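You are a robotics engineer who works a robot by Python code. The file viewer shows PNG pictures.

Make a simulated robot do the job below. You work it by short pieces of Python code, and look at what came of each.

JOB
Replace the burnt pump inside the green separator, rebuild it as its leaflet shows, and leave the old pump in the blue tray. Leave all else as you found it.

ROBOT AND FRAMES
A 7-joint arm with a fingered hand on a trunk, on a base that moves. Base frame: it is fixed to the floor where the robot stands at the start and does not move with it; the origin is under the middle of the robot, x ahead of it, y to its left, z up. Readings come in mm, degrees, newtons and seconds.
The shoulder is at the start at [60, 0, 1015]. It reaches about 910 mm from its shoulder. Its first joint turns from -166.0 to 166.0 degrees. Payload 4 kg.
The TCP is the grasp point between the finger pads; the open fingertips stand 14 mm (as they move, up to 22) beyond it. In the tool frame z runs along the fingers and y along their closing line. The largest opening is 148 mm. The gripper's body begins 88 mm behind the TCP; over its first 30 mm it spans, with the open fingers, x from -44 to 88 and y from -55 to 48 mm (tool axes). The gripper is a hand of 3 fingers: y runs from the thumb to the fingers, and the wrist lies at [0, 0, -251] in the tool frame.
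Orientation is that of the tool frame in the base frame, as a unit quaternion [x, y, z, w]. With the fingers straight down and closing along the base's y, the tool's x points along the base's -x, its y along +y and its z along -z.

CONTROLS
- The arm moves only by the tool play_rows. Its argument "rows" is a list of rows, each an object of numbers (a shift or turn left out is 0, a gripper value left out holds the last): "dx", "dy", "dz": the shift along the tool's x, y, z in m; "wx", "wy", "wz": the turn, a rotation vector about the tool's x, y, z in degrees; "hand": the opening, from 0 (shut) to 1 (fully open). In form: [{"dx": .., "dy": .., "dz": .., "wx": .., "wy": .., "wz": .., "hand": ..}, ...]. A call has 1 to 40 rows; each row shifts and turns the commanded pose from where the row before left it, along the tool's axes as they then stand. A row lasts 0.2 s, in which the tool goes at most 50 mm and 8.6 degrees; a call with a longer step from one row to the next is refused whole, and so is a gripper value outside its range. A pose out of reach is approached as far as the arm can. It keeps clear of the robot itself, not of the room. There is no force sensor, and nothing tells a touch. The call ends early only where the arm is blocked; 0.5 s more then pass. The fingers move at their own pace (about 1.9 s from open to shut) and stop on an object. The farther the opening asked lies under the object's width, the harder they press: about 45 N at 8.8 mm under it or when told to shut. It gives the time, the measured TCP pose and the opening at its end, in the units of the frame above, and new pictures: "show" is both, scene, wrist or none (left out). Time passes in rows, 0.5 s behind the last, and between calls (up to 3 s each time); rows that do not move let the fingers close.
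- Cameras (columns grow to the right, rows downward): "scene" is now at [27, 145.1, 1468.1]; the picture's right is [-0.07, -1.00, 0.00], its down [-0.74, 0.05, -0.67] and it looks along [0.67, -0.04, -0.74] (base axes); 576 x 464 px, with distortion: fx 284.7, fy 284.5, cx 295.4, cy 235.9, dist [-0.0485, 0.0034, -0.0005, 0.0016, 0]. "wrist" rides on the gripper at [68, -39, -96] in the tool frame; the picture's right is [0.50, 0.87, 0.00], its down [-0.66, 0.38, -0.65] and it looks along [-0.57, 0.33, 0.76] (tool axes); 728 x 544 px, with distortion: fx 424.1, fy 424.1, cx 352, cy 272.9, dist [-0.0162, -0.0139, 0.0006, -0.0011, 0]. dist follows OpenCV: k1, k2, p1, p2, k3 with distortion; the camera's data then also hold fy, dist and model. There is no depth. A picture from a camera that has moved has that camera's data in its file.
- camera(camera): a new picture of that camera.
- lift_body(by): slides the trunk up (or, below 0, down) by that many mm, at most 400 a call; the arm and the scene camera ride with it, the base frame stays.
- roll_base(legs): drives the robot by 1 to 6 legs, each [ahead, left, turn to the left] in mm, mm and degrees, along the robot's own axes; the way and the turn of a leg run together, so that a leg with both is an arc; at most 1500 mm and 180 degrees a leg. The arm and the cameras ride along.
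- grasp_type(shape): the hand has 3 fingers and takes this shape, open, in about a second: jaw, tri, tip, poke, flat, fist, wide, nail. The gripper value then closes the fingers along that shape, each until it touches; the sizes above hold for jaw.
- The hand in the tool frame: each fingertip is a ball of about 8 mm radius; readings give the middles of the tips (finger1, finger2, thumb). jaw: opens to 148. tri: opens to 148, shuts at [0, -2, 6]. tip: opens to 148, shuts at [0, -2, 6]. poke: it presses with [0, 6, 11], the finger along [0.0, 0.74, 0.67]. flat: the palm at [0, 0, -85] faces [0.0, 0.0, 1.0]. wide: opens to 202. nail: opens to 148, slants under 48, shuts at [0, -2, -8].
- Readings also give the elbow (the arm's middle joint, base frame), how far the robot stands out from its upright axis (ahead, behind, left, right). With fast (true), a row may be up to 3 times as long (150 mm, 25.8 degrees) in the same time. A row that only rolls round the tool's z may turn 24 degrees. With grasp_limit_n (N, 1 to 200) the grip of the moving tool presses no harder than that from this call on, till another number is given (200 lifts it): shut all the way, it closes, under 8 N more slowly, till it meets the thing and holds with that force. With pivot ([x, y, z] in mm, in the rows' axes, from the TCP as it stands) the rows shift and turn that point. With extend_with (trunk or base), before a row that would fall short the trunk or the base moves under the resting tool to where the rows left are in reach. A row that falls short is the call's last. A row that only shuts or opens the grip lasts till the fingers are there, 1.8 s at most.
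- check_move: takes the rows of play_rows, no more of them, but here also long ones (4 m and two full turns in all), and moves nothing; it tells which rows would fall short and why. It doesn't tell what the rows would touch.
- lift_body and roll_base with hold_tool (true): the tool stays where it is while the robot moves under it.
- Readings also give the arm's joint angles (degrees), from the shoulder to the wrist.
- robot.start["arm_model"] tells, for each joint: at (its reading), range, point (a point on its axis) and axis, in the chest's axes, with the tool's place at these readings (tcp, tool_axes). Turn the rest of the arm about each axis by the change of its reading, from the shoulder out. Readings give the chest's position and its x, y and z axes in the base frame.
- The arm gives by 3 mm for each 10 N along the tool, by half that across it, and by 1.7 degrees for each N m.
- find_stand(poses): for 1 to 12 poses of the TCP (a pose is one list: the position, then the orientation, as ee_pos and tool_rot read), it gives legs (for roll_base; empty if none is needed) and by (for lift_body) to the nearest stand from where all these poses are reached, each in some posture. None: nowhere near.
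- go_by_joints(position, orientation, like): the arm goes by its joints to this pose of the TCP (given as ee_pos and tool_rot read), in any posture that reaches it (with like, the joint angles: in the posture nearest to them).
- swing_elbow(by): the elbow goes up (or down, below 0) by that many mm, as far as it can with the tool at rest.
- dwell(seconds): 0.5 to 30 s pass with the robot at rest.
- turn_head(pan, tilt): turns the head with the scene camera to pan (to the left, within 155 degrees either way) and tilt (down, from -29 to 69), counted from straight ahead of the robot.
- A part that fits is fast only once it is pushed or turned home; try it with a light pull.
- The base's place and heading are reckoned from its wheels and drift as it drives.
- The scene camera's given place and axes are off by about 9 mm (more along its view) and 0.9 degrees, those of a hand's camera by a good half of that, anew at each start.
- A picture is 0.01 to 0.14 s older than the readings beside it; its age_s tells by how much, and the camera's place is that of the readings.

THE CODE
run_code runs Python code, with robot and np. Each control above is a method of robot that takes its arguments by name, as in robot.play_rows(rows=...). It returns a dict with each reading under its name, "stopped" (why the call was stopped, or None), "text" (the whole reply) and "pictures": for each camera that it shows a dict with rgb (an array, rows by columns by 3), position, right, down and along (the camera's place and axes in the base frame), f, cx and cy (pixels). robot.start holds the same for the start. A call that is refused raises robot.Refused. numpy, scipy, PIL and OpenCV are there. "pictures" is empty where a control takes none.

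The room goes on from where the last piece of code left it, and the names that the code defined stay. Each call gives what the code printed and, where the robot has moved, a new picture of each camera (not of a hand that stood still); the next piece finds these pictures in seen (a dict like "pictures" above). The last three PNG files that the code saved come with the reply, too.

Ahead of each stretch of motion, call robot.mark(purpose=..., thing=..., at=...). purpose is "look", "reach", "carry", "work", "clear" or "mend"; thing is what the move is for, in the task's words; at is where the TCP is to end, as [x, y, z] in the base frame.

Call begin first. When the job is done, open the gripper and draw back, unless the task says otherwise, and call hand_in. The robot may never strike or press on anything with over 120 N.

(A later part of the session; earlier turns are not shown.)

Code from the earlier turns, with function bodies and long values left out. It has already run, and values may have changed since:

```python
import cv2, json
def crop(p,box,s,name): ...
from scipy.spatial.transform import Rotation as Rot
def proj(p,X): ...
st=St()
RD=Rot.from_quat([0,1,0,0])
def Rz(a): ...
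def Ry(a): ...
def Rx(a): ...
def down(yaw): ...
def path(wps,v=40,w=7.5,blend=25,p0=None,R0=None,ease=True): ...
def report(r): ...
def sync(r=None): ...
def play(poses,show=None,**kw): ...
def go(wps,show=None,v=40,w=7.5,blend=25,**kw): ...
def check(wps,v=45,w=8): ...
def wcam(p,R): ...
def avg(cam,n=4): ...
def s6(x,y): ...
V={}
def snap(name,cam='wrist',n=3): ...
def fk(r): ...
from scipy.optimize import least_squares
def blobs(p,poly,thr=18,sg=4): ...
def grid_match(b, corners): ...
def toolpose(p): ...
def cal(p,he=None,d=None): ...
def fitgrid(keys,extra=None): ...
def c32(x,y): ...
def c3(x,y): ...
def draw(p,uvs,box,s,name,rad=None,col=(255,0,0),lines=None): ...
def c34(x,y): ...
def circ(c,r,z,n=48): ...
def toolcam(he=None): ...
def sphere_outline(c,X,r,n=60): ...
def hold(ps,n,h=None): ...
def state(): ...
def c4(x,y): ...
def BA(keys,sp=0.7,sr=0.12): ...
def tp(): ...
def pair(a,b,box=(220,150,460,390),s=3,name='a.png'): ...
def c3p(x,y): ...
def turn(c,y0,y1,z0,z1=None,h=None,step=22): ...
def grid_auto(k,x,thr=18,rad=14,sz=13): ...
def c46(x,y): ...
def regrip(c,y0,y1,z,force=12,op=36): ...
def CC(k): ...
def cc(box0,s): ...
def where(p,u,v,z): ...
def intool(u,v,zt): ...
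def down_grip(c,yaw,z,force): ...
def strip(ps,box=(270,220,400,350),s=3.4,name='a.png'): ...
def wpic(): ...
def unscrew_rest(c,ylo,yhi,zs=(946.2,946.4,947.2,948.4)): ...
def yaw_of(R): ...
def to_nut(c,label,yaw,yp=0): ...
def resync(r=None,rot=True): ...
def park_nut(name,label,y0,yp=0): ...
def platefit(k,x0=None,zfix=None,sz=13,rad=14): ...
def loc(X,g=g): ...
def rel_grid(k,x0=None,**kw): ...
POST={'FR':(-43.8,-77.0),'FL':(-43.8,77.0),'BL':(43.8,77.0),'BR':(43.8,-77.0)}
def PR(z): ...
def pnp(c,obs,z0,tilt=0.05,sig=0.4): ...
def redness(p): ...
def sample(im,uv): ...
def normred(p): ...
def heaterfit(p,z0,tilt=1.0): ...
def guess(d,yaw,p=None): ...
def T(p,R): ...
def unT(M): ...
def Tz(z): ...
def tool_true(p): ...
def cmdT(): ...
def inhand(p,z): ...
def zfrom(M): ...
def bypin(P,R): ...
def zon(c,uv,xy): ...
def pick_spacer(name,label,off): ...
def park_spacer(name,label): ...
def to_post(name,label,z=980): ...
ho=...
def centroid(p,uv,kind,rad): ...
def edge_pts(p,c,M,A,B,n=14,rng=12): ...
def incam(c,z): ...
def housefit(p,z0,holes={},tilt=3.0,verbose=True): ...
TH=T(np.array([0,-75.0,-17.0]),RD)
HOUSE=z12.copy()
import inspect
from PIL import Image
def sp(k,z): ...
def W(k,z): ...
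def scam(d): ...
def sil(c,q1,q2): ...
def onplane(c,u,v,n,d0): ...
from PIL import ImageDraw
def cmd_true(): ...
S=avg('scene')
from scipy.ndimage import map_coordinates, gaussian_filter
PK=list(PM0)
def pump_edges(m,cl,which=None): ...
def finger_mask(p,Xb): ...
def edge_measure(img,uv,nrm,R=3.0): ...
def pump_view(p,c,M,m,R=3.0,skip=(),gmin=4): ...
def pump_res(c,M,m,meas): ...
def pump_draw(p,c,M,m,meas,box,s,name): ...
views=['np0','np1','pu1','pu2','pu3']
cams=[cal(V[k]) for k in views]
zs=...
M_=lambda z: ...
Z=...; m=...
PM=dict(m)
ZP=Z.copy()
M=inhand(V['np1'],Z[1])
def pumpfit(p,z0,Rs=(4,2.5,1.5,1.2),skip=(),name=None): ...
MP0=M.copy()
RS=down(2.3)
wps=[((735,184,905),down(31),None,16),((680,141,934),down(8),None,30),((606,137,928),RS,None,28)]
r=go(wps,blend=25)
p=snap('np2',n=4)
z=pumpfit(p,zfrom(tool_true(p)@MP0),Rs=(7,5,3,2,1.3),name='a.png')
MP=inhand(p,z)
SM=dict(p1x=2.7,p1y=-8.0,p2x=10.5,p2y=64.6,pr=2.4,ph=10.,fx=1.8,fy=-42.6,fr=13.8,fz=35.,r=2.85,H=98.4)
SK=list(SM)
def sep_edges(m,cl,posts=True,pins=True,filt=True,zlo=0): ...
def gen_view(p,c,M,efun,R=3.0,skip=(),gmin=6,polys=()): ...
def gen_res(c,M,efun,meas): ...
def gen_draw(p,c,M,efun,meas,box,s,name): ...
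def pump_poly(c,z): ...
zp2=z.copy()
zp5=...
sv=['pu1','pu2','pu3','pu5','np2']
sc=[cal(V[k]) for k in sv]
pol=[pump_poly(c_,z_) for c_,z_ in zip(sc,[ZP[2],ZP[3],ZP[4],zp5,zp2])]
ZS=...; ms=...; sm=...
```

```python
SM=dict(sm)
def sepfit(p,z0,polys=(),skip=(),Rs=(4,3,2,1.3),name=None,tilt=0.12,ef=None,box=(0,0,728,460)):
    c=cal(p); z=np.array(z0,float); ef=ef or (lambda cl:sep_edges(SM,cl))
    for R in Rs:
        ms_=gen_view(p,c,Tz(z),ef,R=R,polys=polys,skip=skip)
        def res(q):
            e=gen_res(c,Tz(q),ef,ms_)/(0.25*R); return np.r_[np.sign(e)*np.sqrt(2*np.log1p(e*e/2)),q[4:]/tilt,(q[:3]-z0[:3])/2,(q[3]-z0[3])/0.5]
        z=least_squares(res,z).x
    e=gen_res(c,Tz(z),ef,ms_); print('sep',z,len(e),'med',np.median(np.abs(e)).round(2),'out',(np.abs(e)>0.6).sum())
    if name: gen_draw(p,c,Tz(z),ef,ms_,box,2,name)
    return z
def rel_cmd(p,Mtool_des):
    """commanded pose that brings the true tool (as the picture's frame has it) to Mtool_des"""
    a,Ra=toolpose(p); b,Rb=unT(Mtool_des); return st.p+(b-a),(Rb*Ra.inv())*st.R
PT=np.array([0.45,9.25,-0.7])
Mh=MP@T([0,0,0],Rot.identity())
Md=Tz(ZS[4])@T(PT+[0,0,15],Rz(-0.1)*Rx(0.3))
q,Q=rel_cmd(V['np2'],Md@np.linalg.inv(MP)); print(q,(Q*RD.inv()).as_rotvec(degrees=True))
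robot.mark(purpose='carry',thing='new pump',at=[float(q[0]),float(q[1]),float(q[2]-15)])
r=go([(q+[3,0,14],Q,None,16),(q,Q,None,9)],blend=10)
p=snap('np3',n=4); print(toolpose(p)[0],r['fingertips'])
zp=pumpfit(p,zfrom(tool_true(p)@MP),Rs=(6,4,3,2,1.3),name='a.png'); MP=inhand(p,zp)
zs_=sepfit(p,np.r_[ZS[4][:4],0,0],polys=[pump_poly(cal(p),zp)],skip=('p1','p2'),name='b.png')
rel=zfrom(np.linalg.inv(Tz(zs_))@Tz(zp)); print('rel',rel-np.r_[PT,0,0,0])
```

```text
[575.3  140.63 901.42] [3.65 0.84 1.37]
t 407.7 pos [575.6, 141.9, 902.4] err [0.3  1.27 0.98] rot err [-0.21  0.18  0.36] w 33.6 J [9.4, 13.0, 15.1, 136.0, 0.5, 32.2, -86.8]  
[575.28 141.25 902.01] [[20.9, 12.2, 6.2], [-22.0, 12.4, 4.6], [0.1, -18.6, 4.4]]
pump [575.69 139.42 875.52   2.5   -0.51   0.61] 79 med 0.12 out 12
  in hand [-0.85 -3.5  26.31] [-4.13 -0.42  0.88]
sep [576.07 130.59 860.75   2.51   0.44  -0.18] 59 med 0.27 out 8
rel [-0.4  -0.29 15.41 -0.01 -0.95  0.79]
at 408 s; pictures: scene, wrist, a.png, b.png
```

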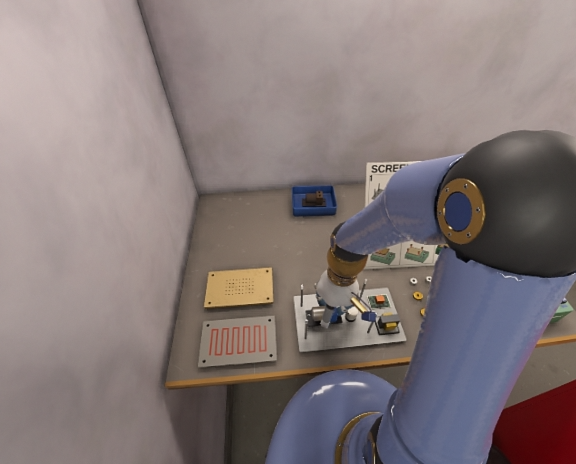

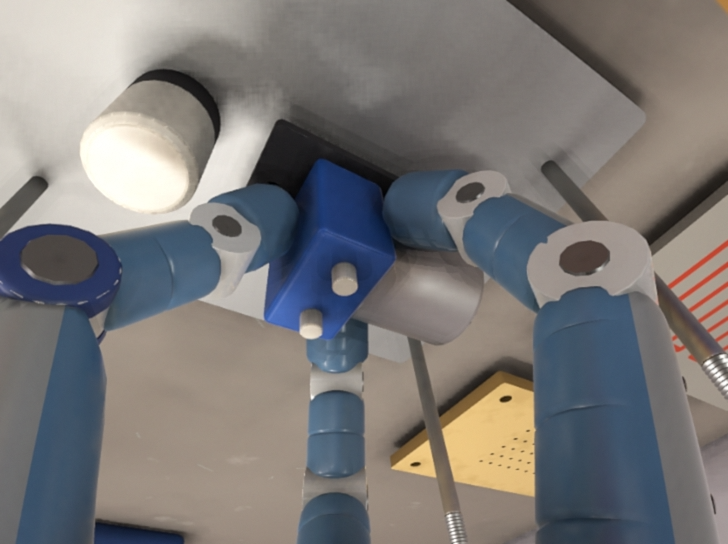

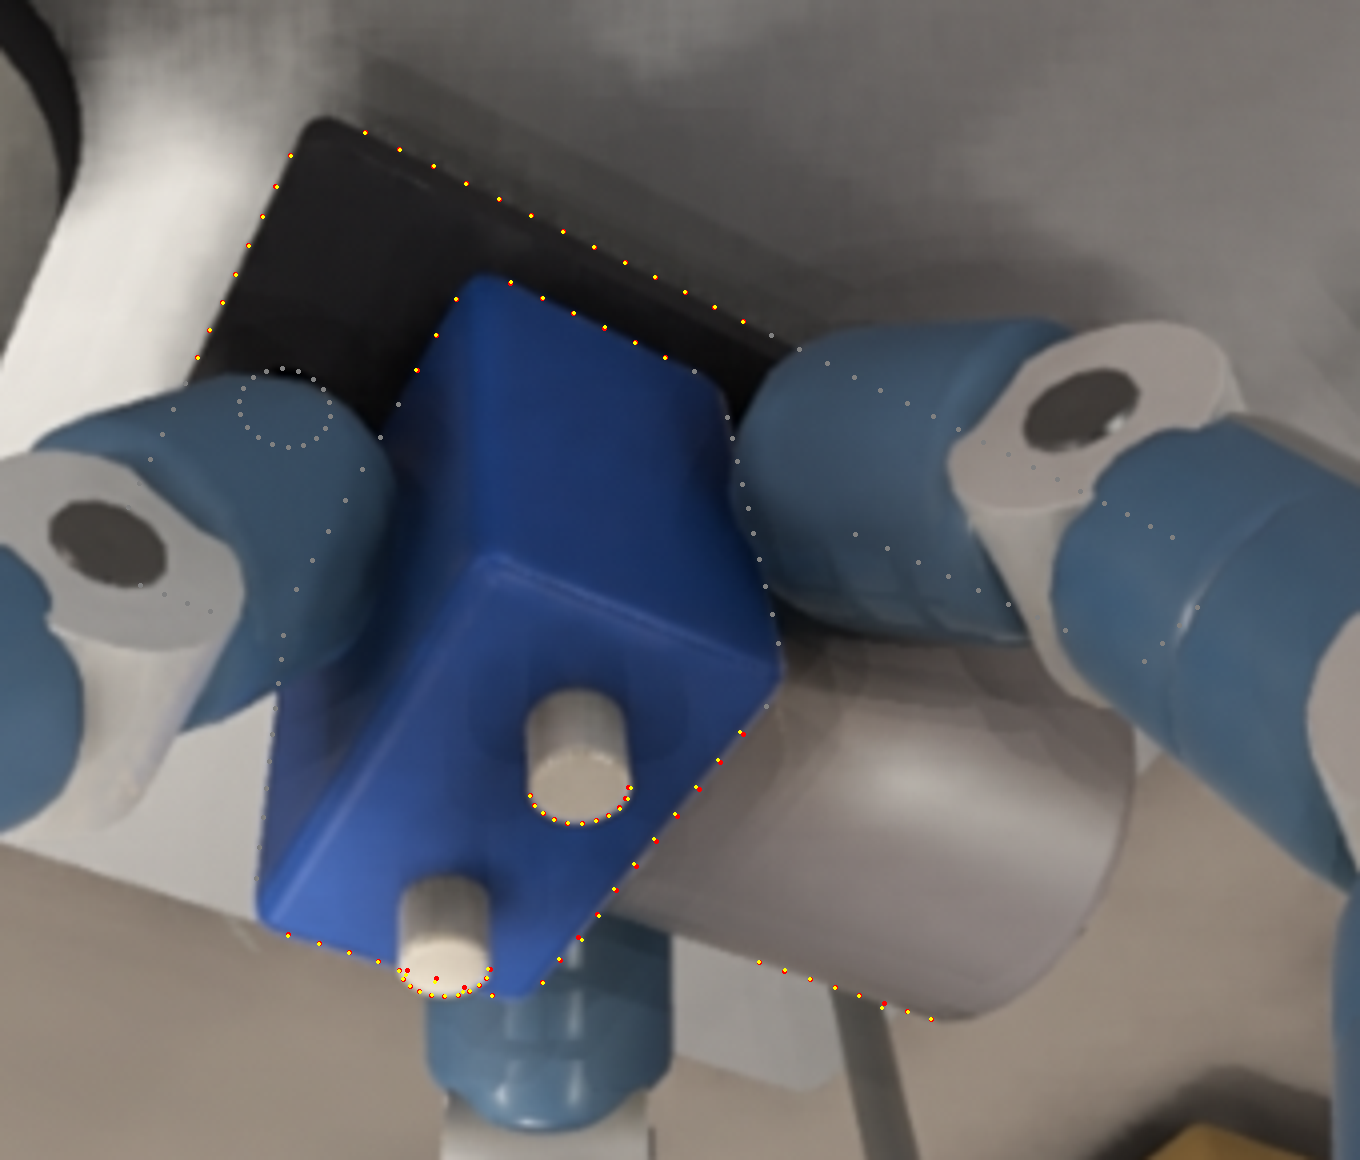

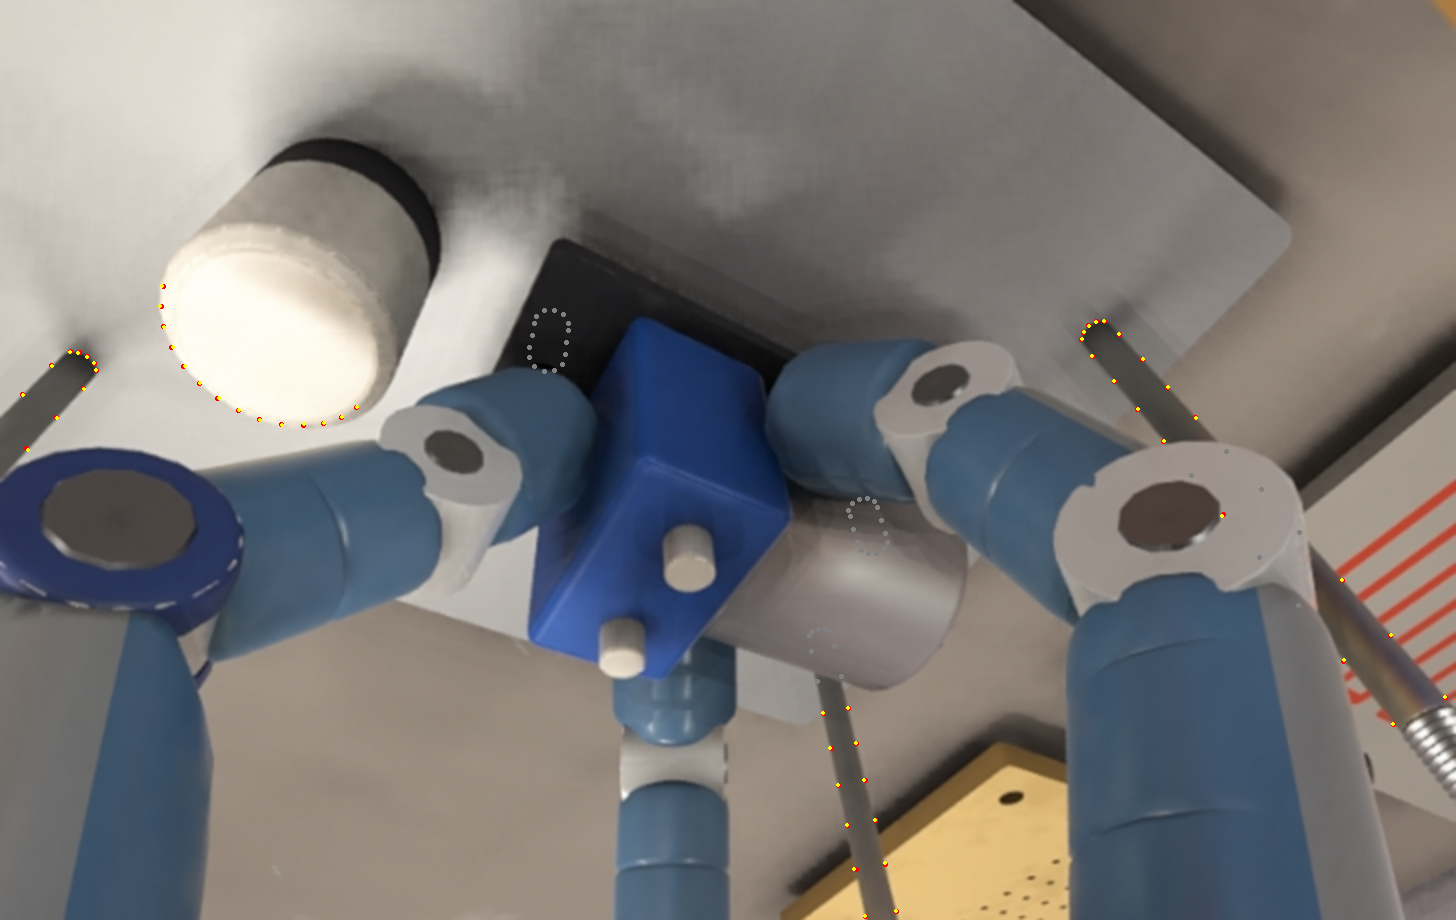

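```python
robot.mark(purpose='work',thing='new pump',at=[576,141,885])
P0=st.p.copy(); Q=Rx(0.5)*Ry(-0.4)*st.R; d=np.array([0.2,0.1,0])
ps=[(P0+d+[0,0,-dz],Q,None) for dz in (1.5,4,7,10.5,14,16.3)]
r=play(ps); p=snap('np4',n=4); print(toolpose(p)[0],r['fingertips'])
zp=pumpfit(p,zfrom(tool_true(p)@MP),Rs=(6,4,3,2,1.3),name='a.png'); MP4=inhand(p,zp)
zs_=sepfit(p,np.r_[ZS[4][:4],0,0],polys=[pump_poly(cal(p),zp)],skip=('p1','p2'),name='b.png')
rel=zfrom(np.linalg.inv(Tz(zs_))@Tz(zp)); print('rel',rel-np.r_[PT,0,0,0])
```

```text
t 409.1 pos [574.5, 139.2, 886.9] err [-1.   -1.53  1.78] rot err [-0.13  0.12  0.45] w 32.1 J [9.5, 15.3, 14.8, 136.9, 0.3, 28.5, -87.0]  
[575.22 139.67 887.06] [[21.1, 12.8, 5.6], [-22.0, 12.4, 4.6], [0.6, -19.2, 5.3]]
pump [575.87 138.4  860.41   2.46   0.18  -0.27] 79 med 0.11 out 10
  in hand [-0.84 -3.14 26.49] [-3.82 -0.74  0.8 ]
sep [575.3  129.41 860.93   2.26   0.15  -0.14] 49 med 0.13 out 13
rel [ 0.47 -0.29  0.15  0.21  0.03 -0.13]
at 409 s; pictures: scene, wrist, a.png, b.png
```

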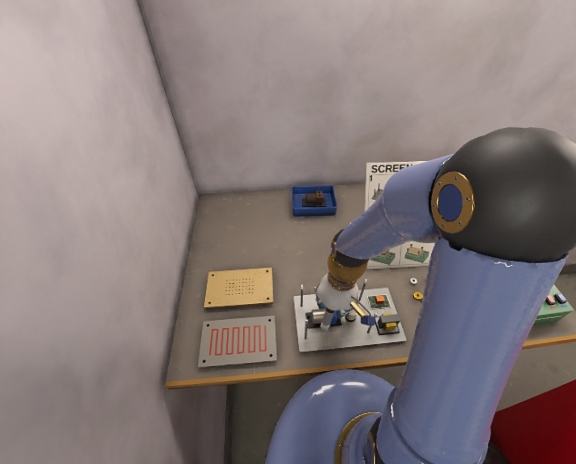

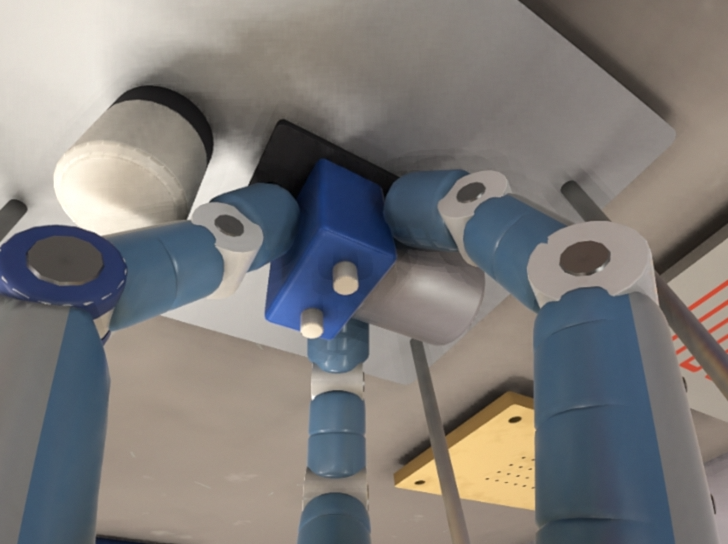

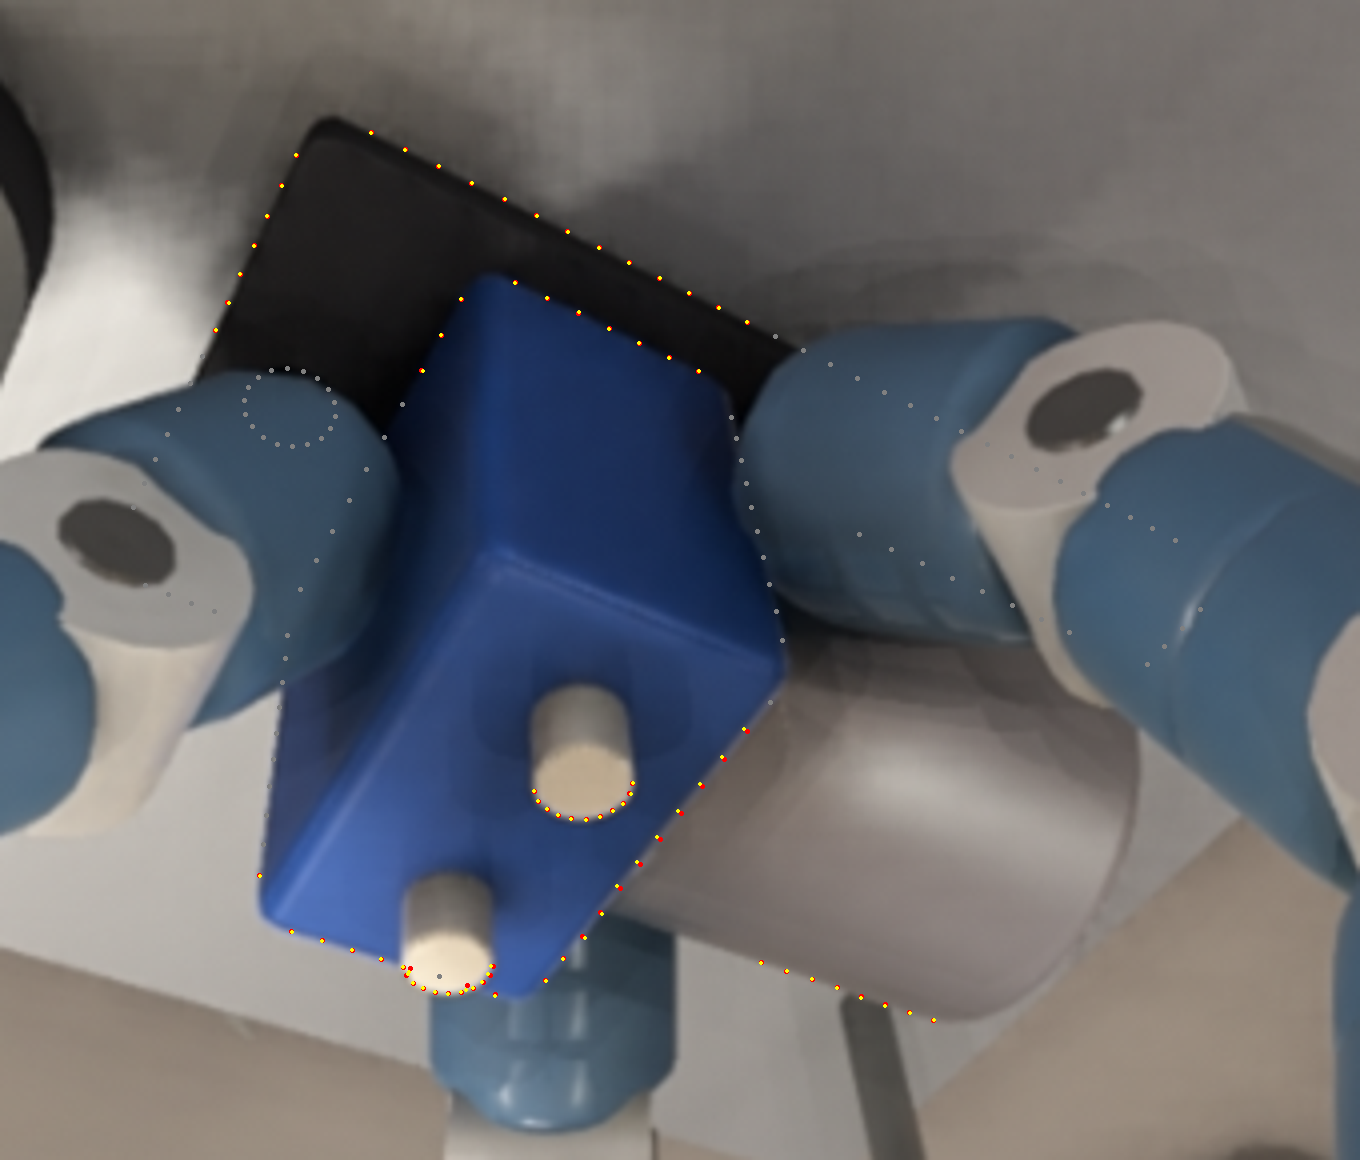

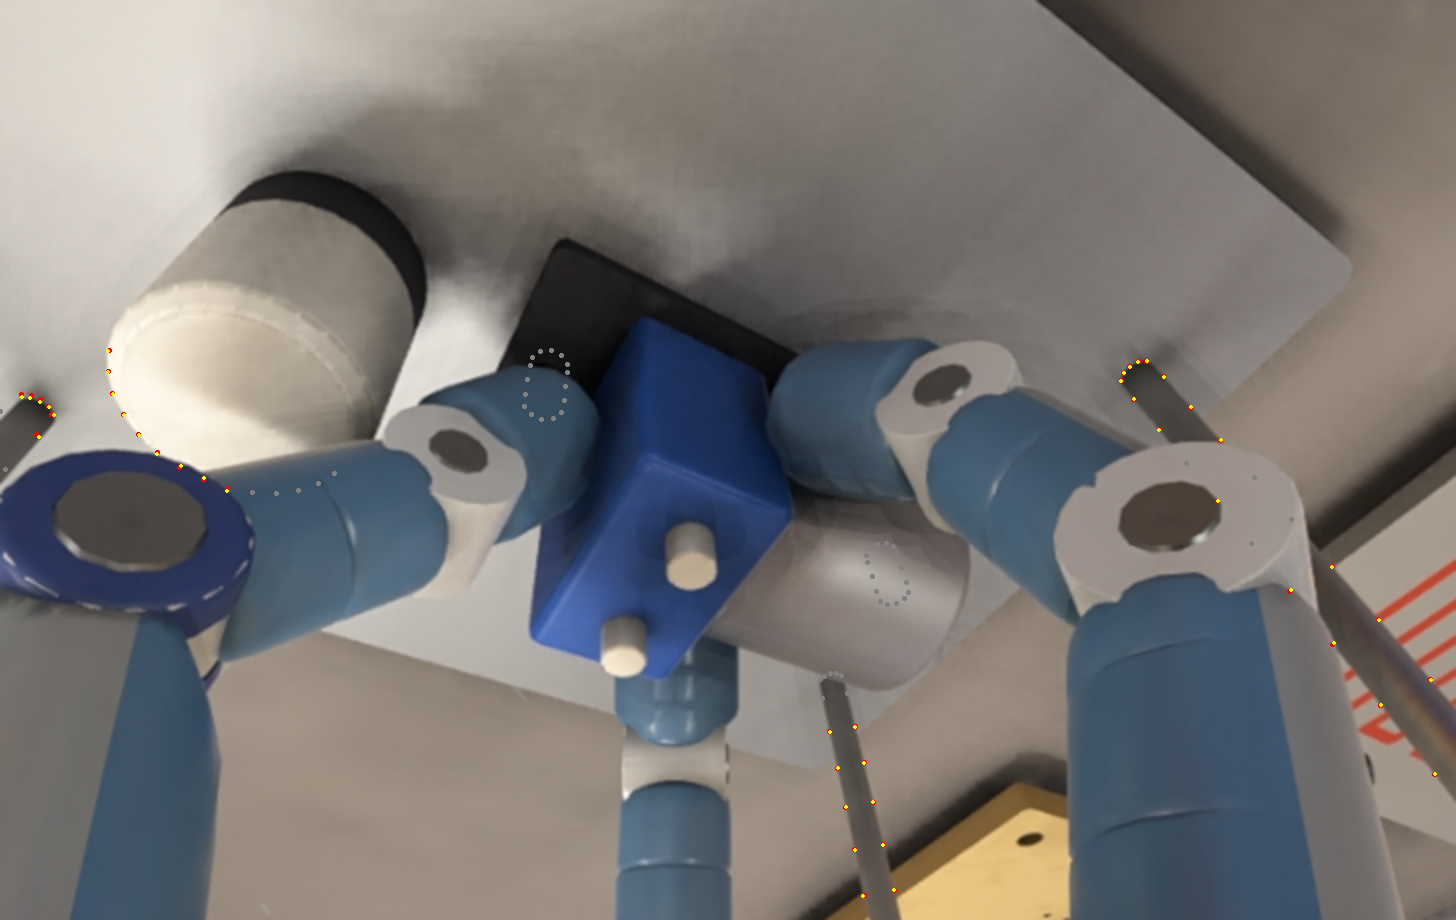

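```python
P0=st.p.copy(); Q=st.R
r=play([(P0+[0,0,-2.5],Q,None),(P0+[0,0,-2.5],Q,None),(P0+[0,0,0.8],Q,None)])
robot.mark(purpose='clear',thing='new pump',at=[575,146,990])
r=play(hold([],1,36/202)); print(r['fingertips'])
P0=st.p.copy()
ps=[(P0+[0,3,0.5],Rx(-1.5)*Q,40/202),(P0+[0,5.5,3],Rx(-3)*Q,44/202),(P0+[0,6,11],down(2.5),None),(P0+[0,6,28],down(2.5),None),(P0+[0,4,50],down(2.5),None)]
r=play(ps); p=snap('np5',n=4); print(toolpose(p)[0],r['fingertips'])
zp=pumpfit(p,np.r_[575.8,139,860,2.4,0,0],Rs=(6,4,3,2,1.3),skip=('hole',))
zs_=sepfit(p,np.r_[ZS[4][:4],0,0],polys=[pump_poly(cal(p),zp)],skip=('p1','p2'),name='b.png')
rel=zfrom(np.linalg.inv(Tz(zs_))@Tz(zp)); print('rel',rel-np.r_[PT,0,0,0]); crop(p,(100,0,550,300),3,'a.png')
```

```text
t 410.1 pos [573.9, 141.0, 888.1] err [-1.6   0.27  2.18] rot err [-0.13  0.12  0.45] w 33.0 J [9.6, 15.2, 14.9, 137.0, 0.4, 28.4, -87.1]  
t 410.8 pos [574.2, 140.7, 887.9] err [-1.3  -0.03  1.98] rot err [-0.13  0.12  0.45] w 35.5 J [9.6, 15.3, 14.9, 137.0, 0.4, 28.4, -87.2]  
[[22.7, 13.2, 5.7], [-23.8, 14.1, 5.2], [0.7, -19.8, 4.0]]
t 412.9 pos [576.1, 143.6, 937.0] err [ 0.6  -1.13  1.08] rot err [-0.12  0.23  0.14] w 44.1 J [4.8, 7.3, 13.7, 134.7, -2.9, 38.5, -81.6]  
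[575.3  143.25 936.69] [[25.0, 15.1, 5.5], [-25.6, 14.9, 6.0], [-0.1, -30.2, 5.7]]
pump [575.92 139.48 861.01   2.35   0.1   -0.08] 131 med 0.12 out 2
sep [576.17 129.89 861.35   2.5    0.25  -0.07] 76 med 0.27 out 17
rel [-0.29  0.33  0.32 -0.14 -0.15 -0.01]
at 413 s; pictures: scene, wrist, b.png, a.png
```

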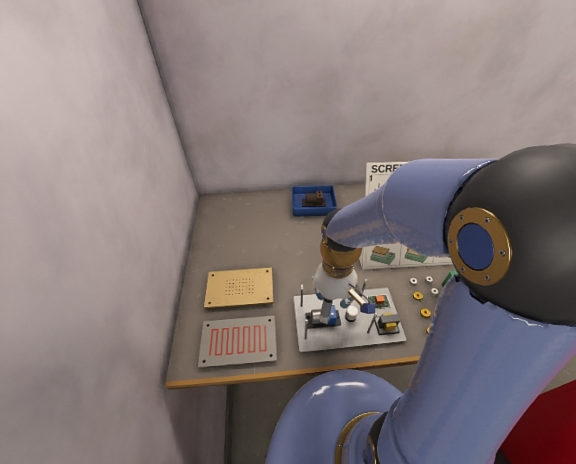

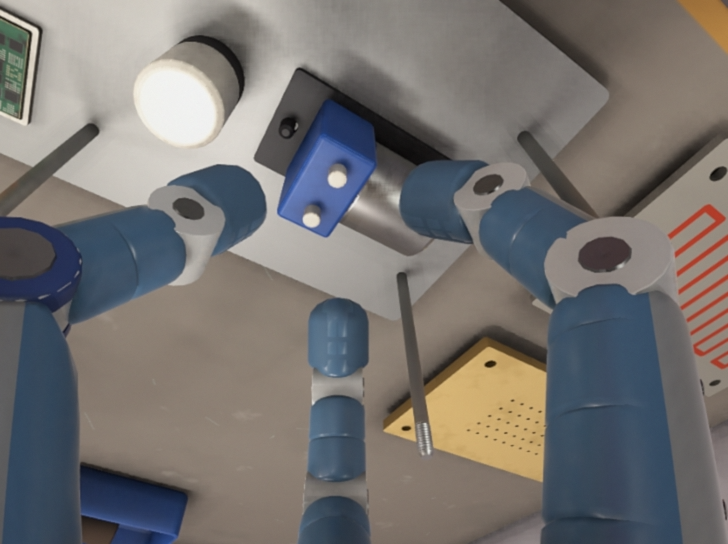

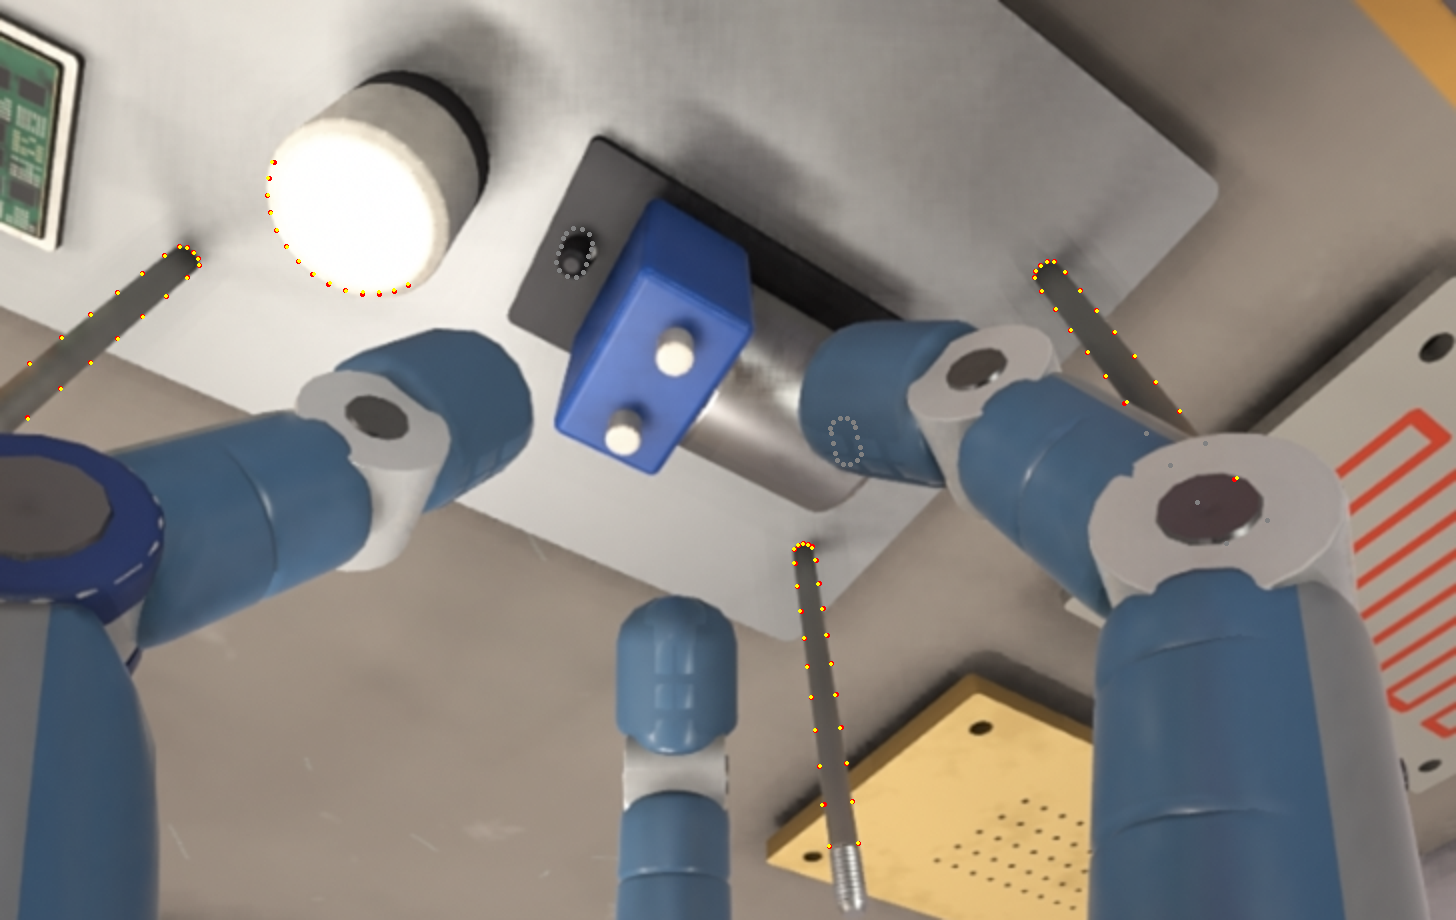

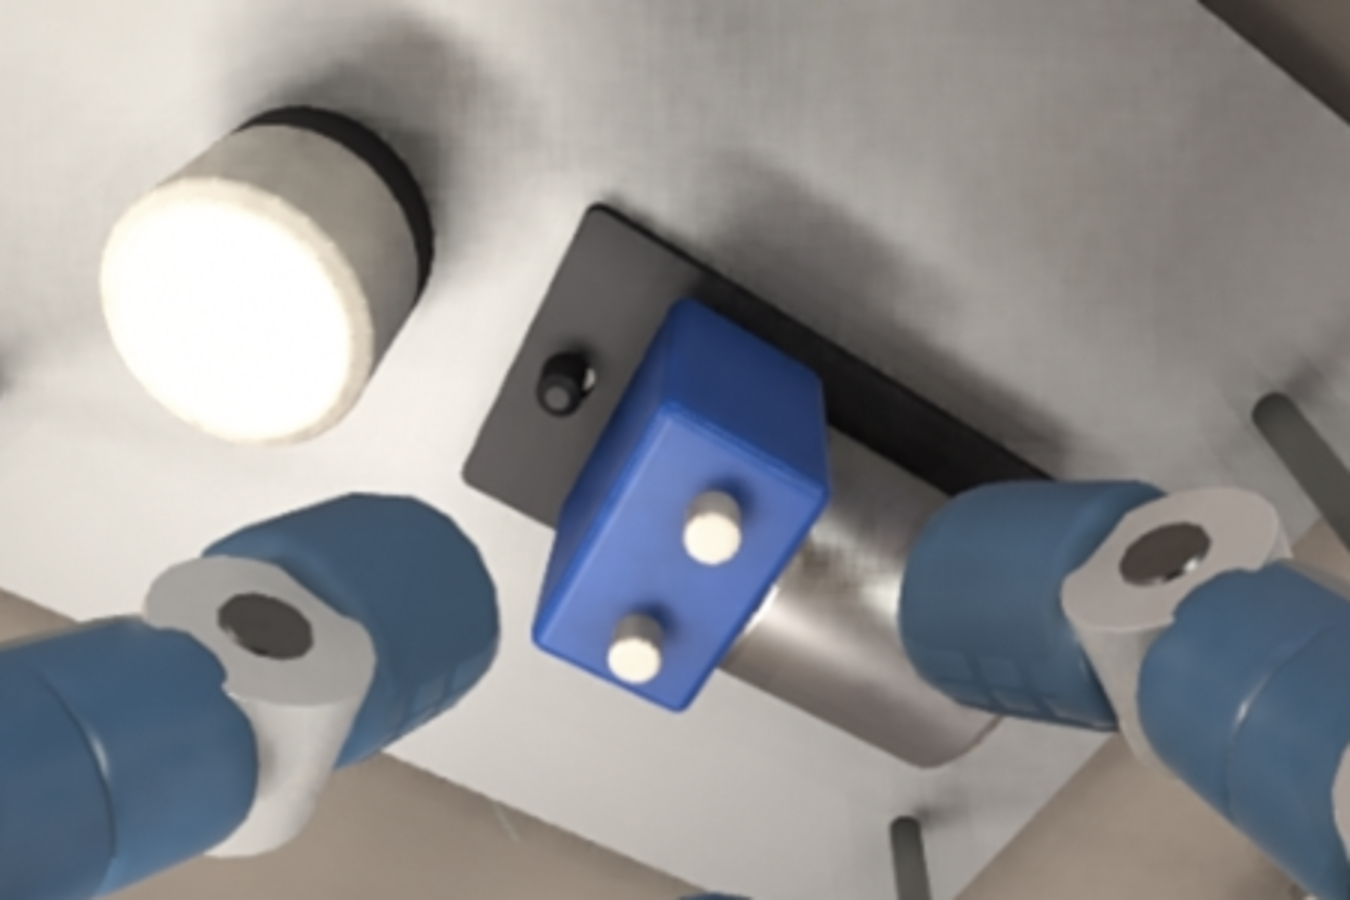

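```python
print(HOUSE, ho, TH)
SEP=np.array([575.8,130.4,860.8,2.5,0,0])
crop(S,(380,230,576,360),7,'a.png')
Image.fromarray(V['ho9']['rgb']).resize((1456,1088),Image.BICUBIC).save('b.png')
print([k for k in V]); print(toolpose(V['ho9'])[0],toolpose(V['ho8'])[0])
```

```text
[ 587.2  -288.54  912.38    3.      0.18   -0.16] [574.05 128.06 922.35   2.33   0.     0.  ] [[ -1.   0.   0.   0.]
 [  0.   1.   0. -75.]
 [  0.   0.  -1. -17.]
 [  0.   0.   0.   1.]]
['h1', 'h2', 'h3', 'h4', 'h5', 'h6', 'h7', 'g1', 'g2', 'g3', 'g4', 'g5', 'g6', 'g7', 'g8', 'g9', 'g10', 'g11', 'g12', 'g13', 'g14', 'g15', 'g16', 'g17', 'g18', 'g19', 'p1', 'p2', 'p3', 'relFL', 'a1', 'b1', 'b2', 'relFR', 'hov', 'relBR', 'relBL', 'pl0', 'pl1', 'pl2', 'pl3', 'pl4', 'pl5', 'pl6', 'pl7', 'pl8', 'ht0', 'ht1', 'ht2', 'ht3', 'ht4', 'ht5', 'ht6', 'ht7', 'ht8', 'ht9', 'm0', 'm1', 'm2', 'm3', 'm4', 'm5', 'm6', 'm7', 'm8', 's0', 'sgFL', 'slFL', 'relsFL', 'hovBL', 'sgBL', 'slBL', 'relsBL', 'hovBR', 'sgBR', 'slBR', 'relsBR', 'hovFR', 'sgFR', 'slFR', 'relsFR', 'ho0', 'ho1', 'ho2', 'ho3', 'ho4', 'ho5', 'ho6', 'ho7', 'ho8', 'ho9', 'ho10', 'ho11', 'ho12', 'pu0', 'pu1', 'pu2', 'pu3', 'pu4', 'pu5', 'pu6', 'pu7', 'pu8', 'np0', 'np1', 'np2', 'np3', 'np4', 'np5']
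[ 579.57   34.43 1027.23] [577.58  35.9  937.78]
at 413 s; pictures: a.png, b.png
```

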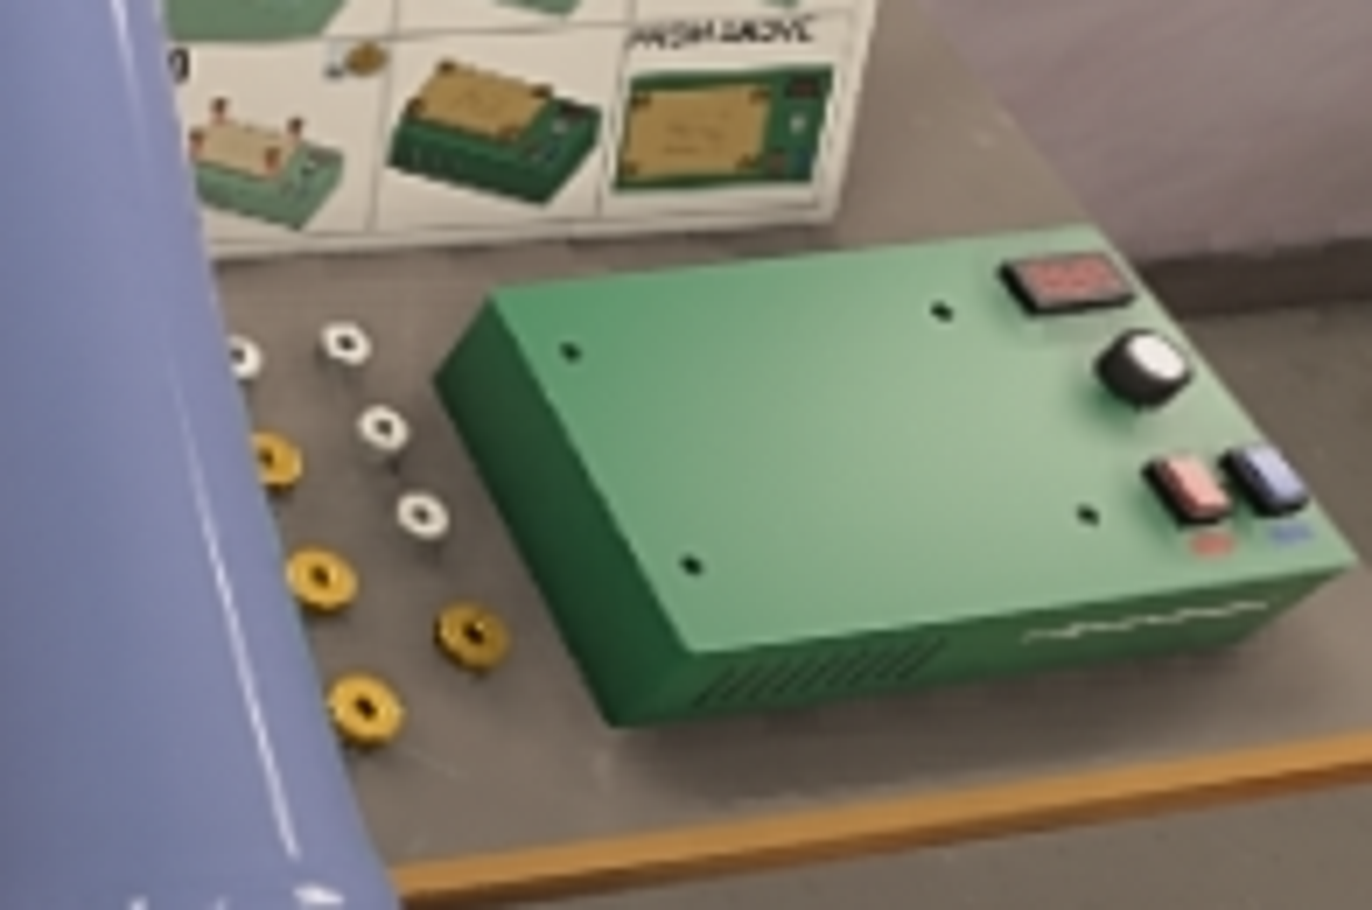

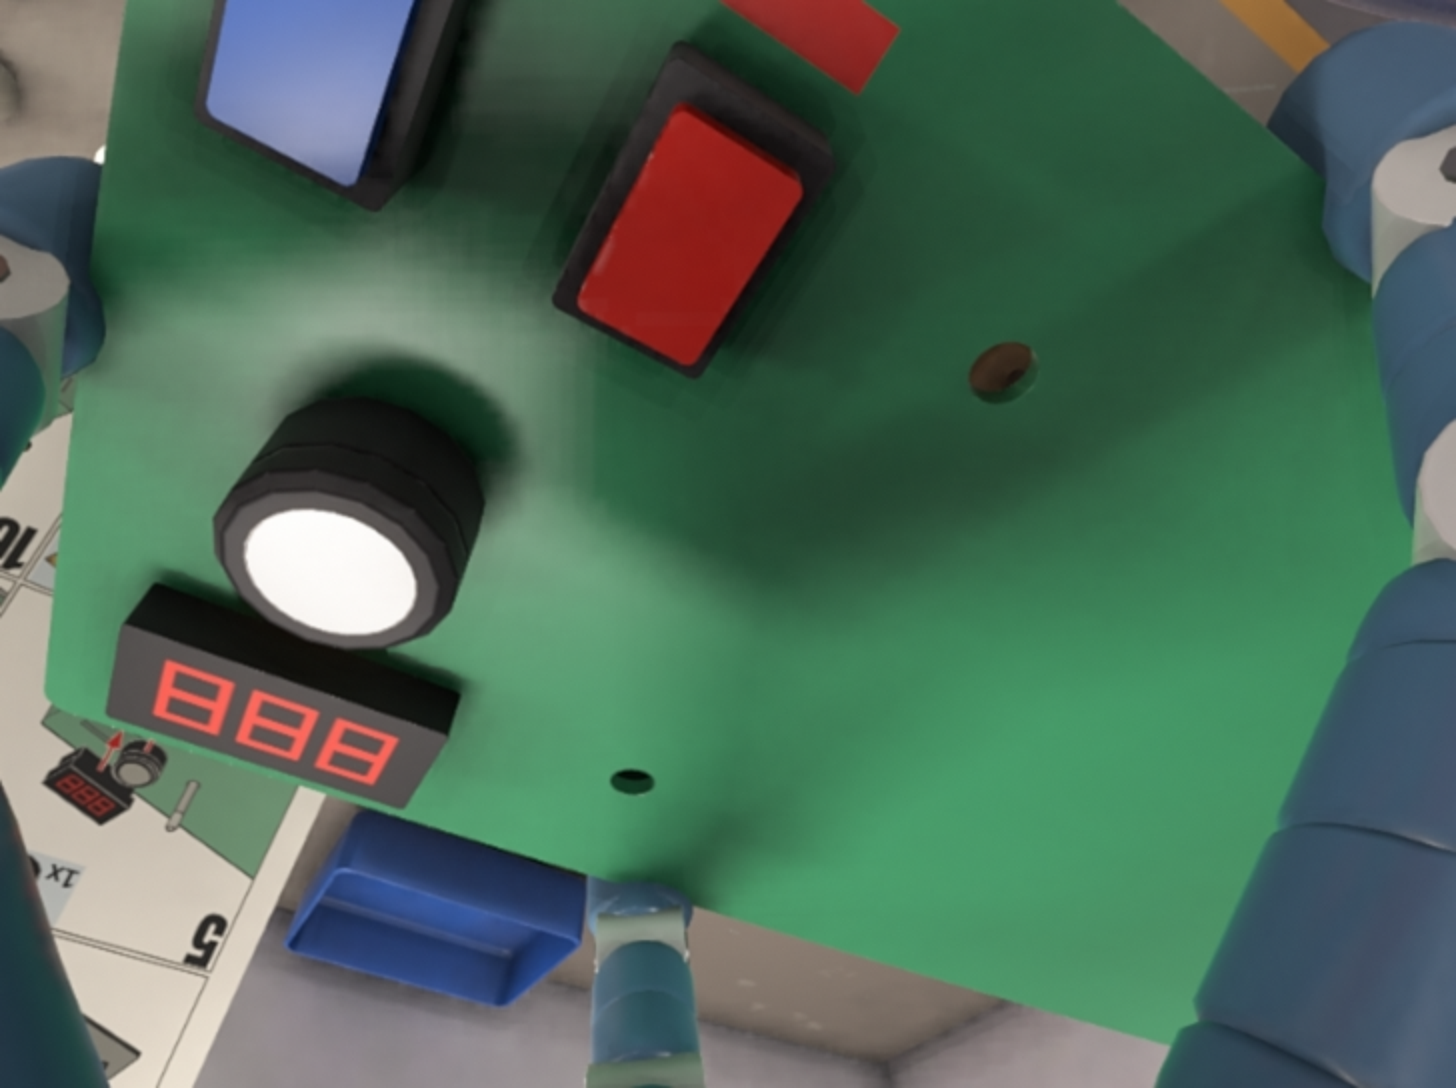

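```python
robot.mark(purpose='reach',thing='green housing',at=[591,-363,895])
RH=down(2.5)
r=go([((576,125,982),RH,None,30),((579,37,987),RH,0.6,40)],blend=25)
p=snap('hb0',n=4); print(toolpose(p)[0],r['fingertips'])
zs_=sepfit(p,SEP,polys=[pump_poly(cal(p),zp)],skip=('p1','p2'),name='b.png',box=(0,0,728,544))
Image.fromarray(p['rgb']).resize((1456,1088),Image.BICUBIC).save('a.png')
```

```text
t 414.4 pos [579.7, 35.3, 988.4] err [ 0.7 -1.7  1.4] rot err [-0.    0.23  0.14] w 113.6 J [16.0, 2.0, 4.1, 129.2, -0.2, 49.0, -104.4]  
[579.5   35.35 987.37] [[58.5, 33.9, 6.6], [-58.7, 33.4, 6.1], [0.3, -67.7, 5.9]]
sep [573.78 130.38 861.41   2.33   0.05  -0.05] 82 med 0.09 out 5
at 414 s; pictures: scene, wrist, b.png, a.png
```

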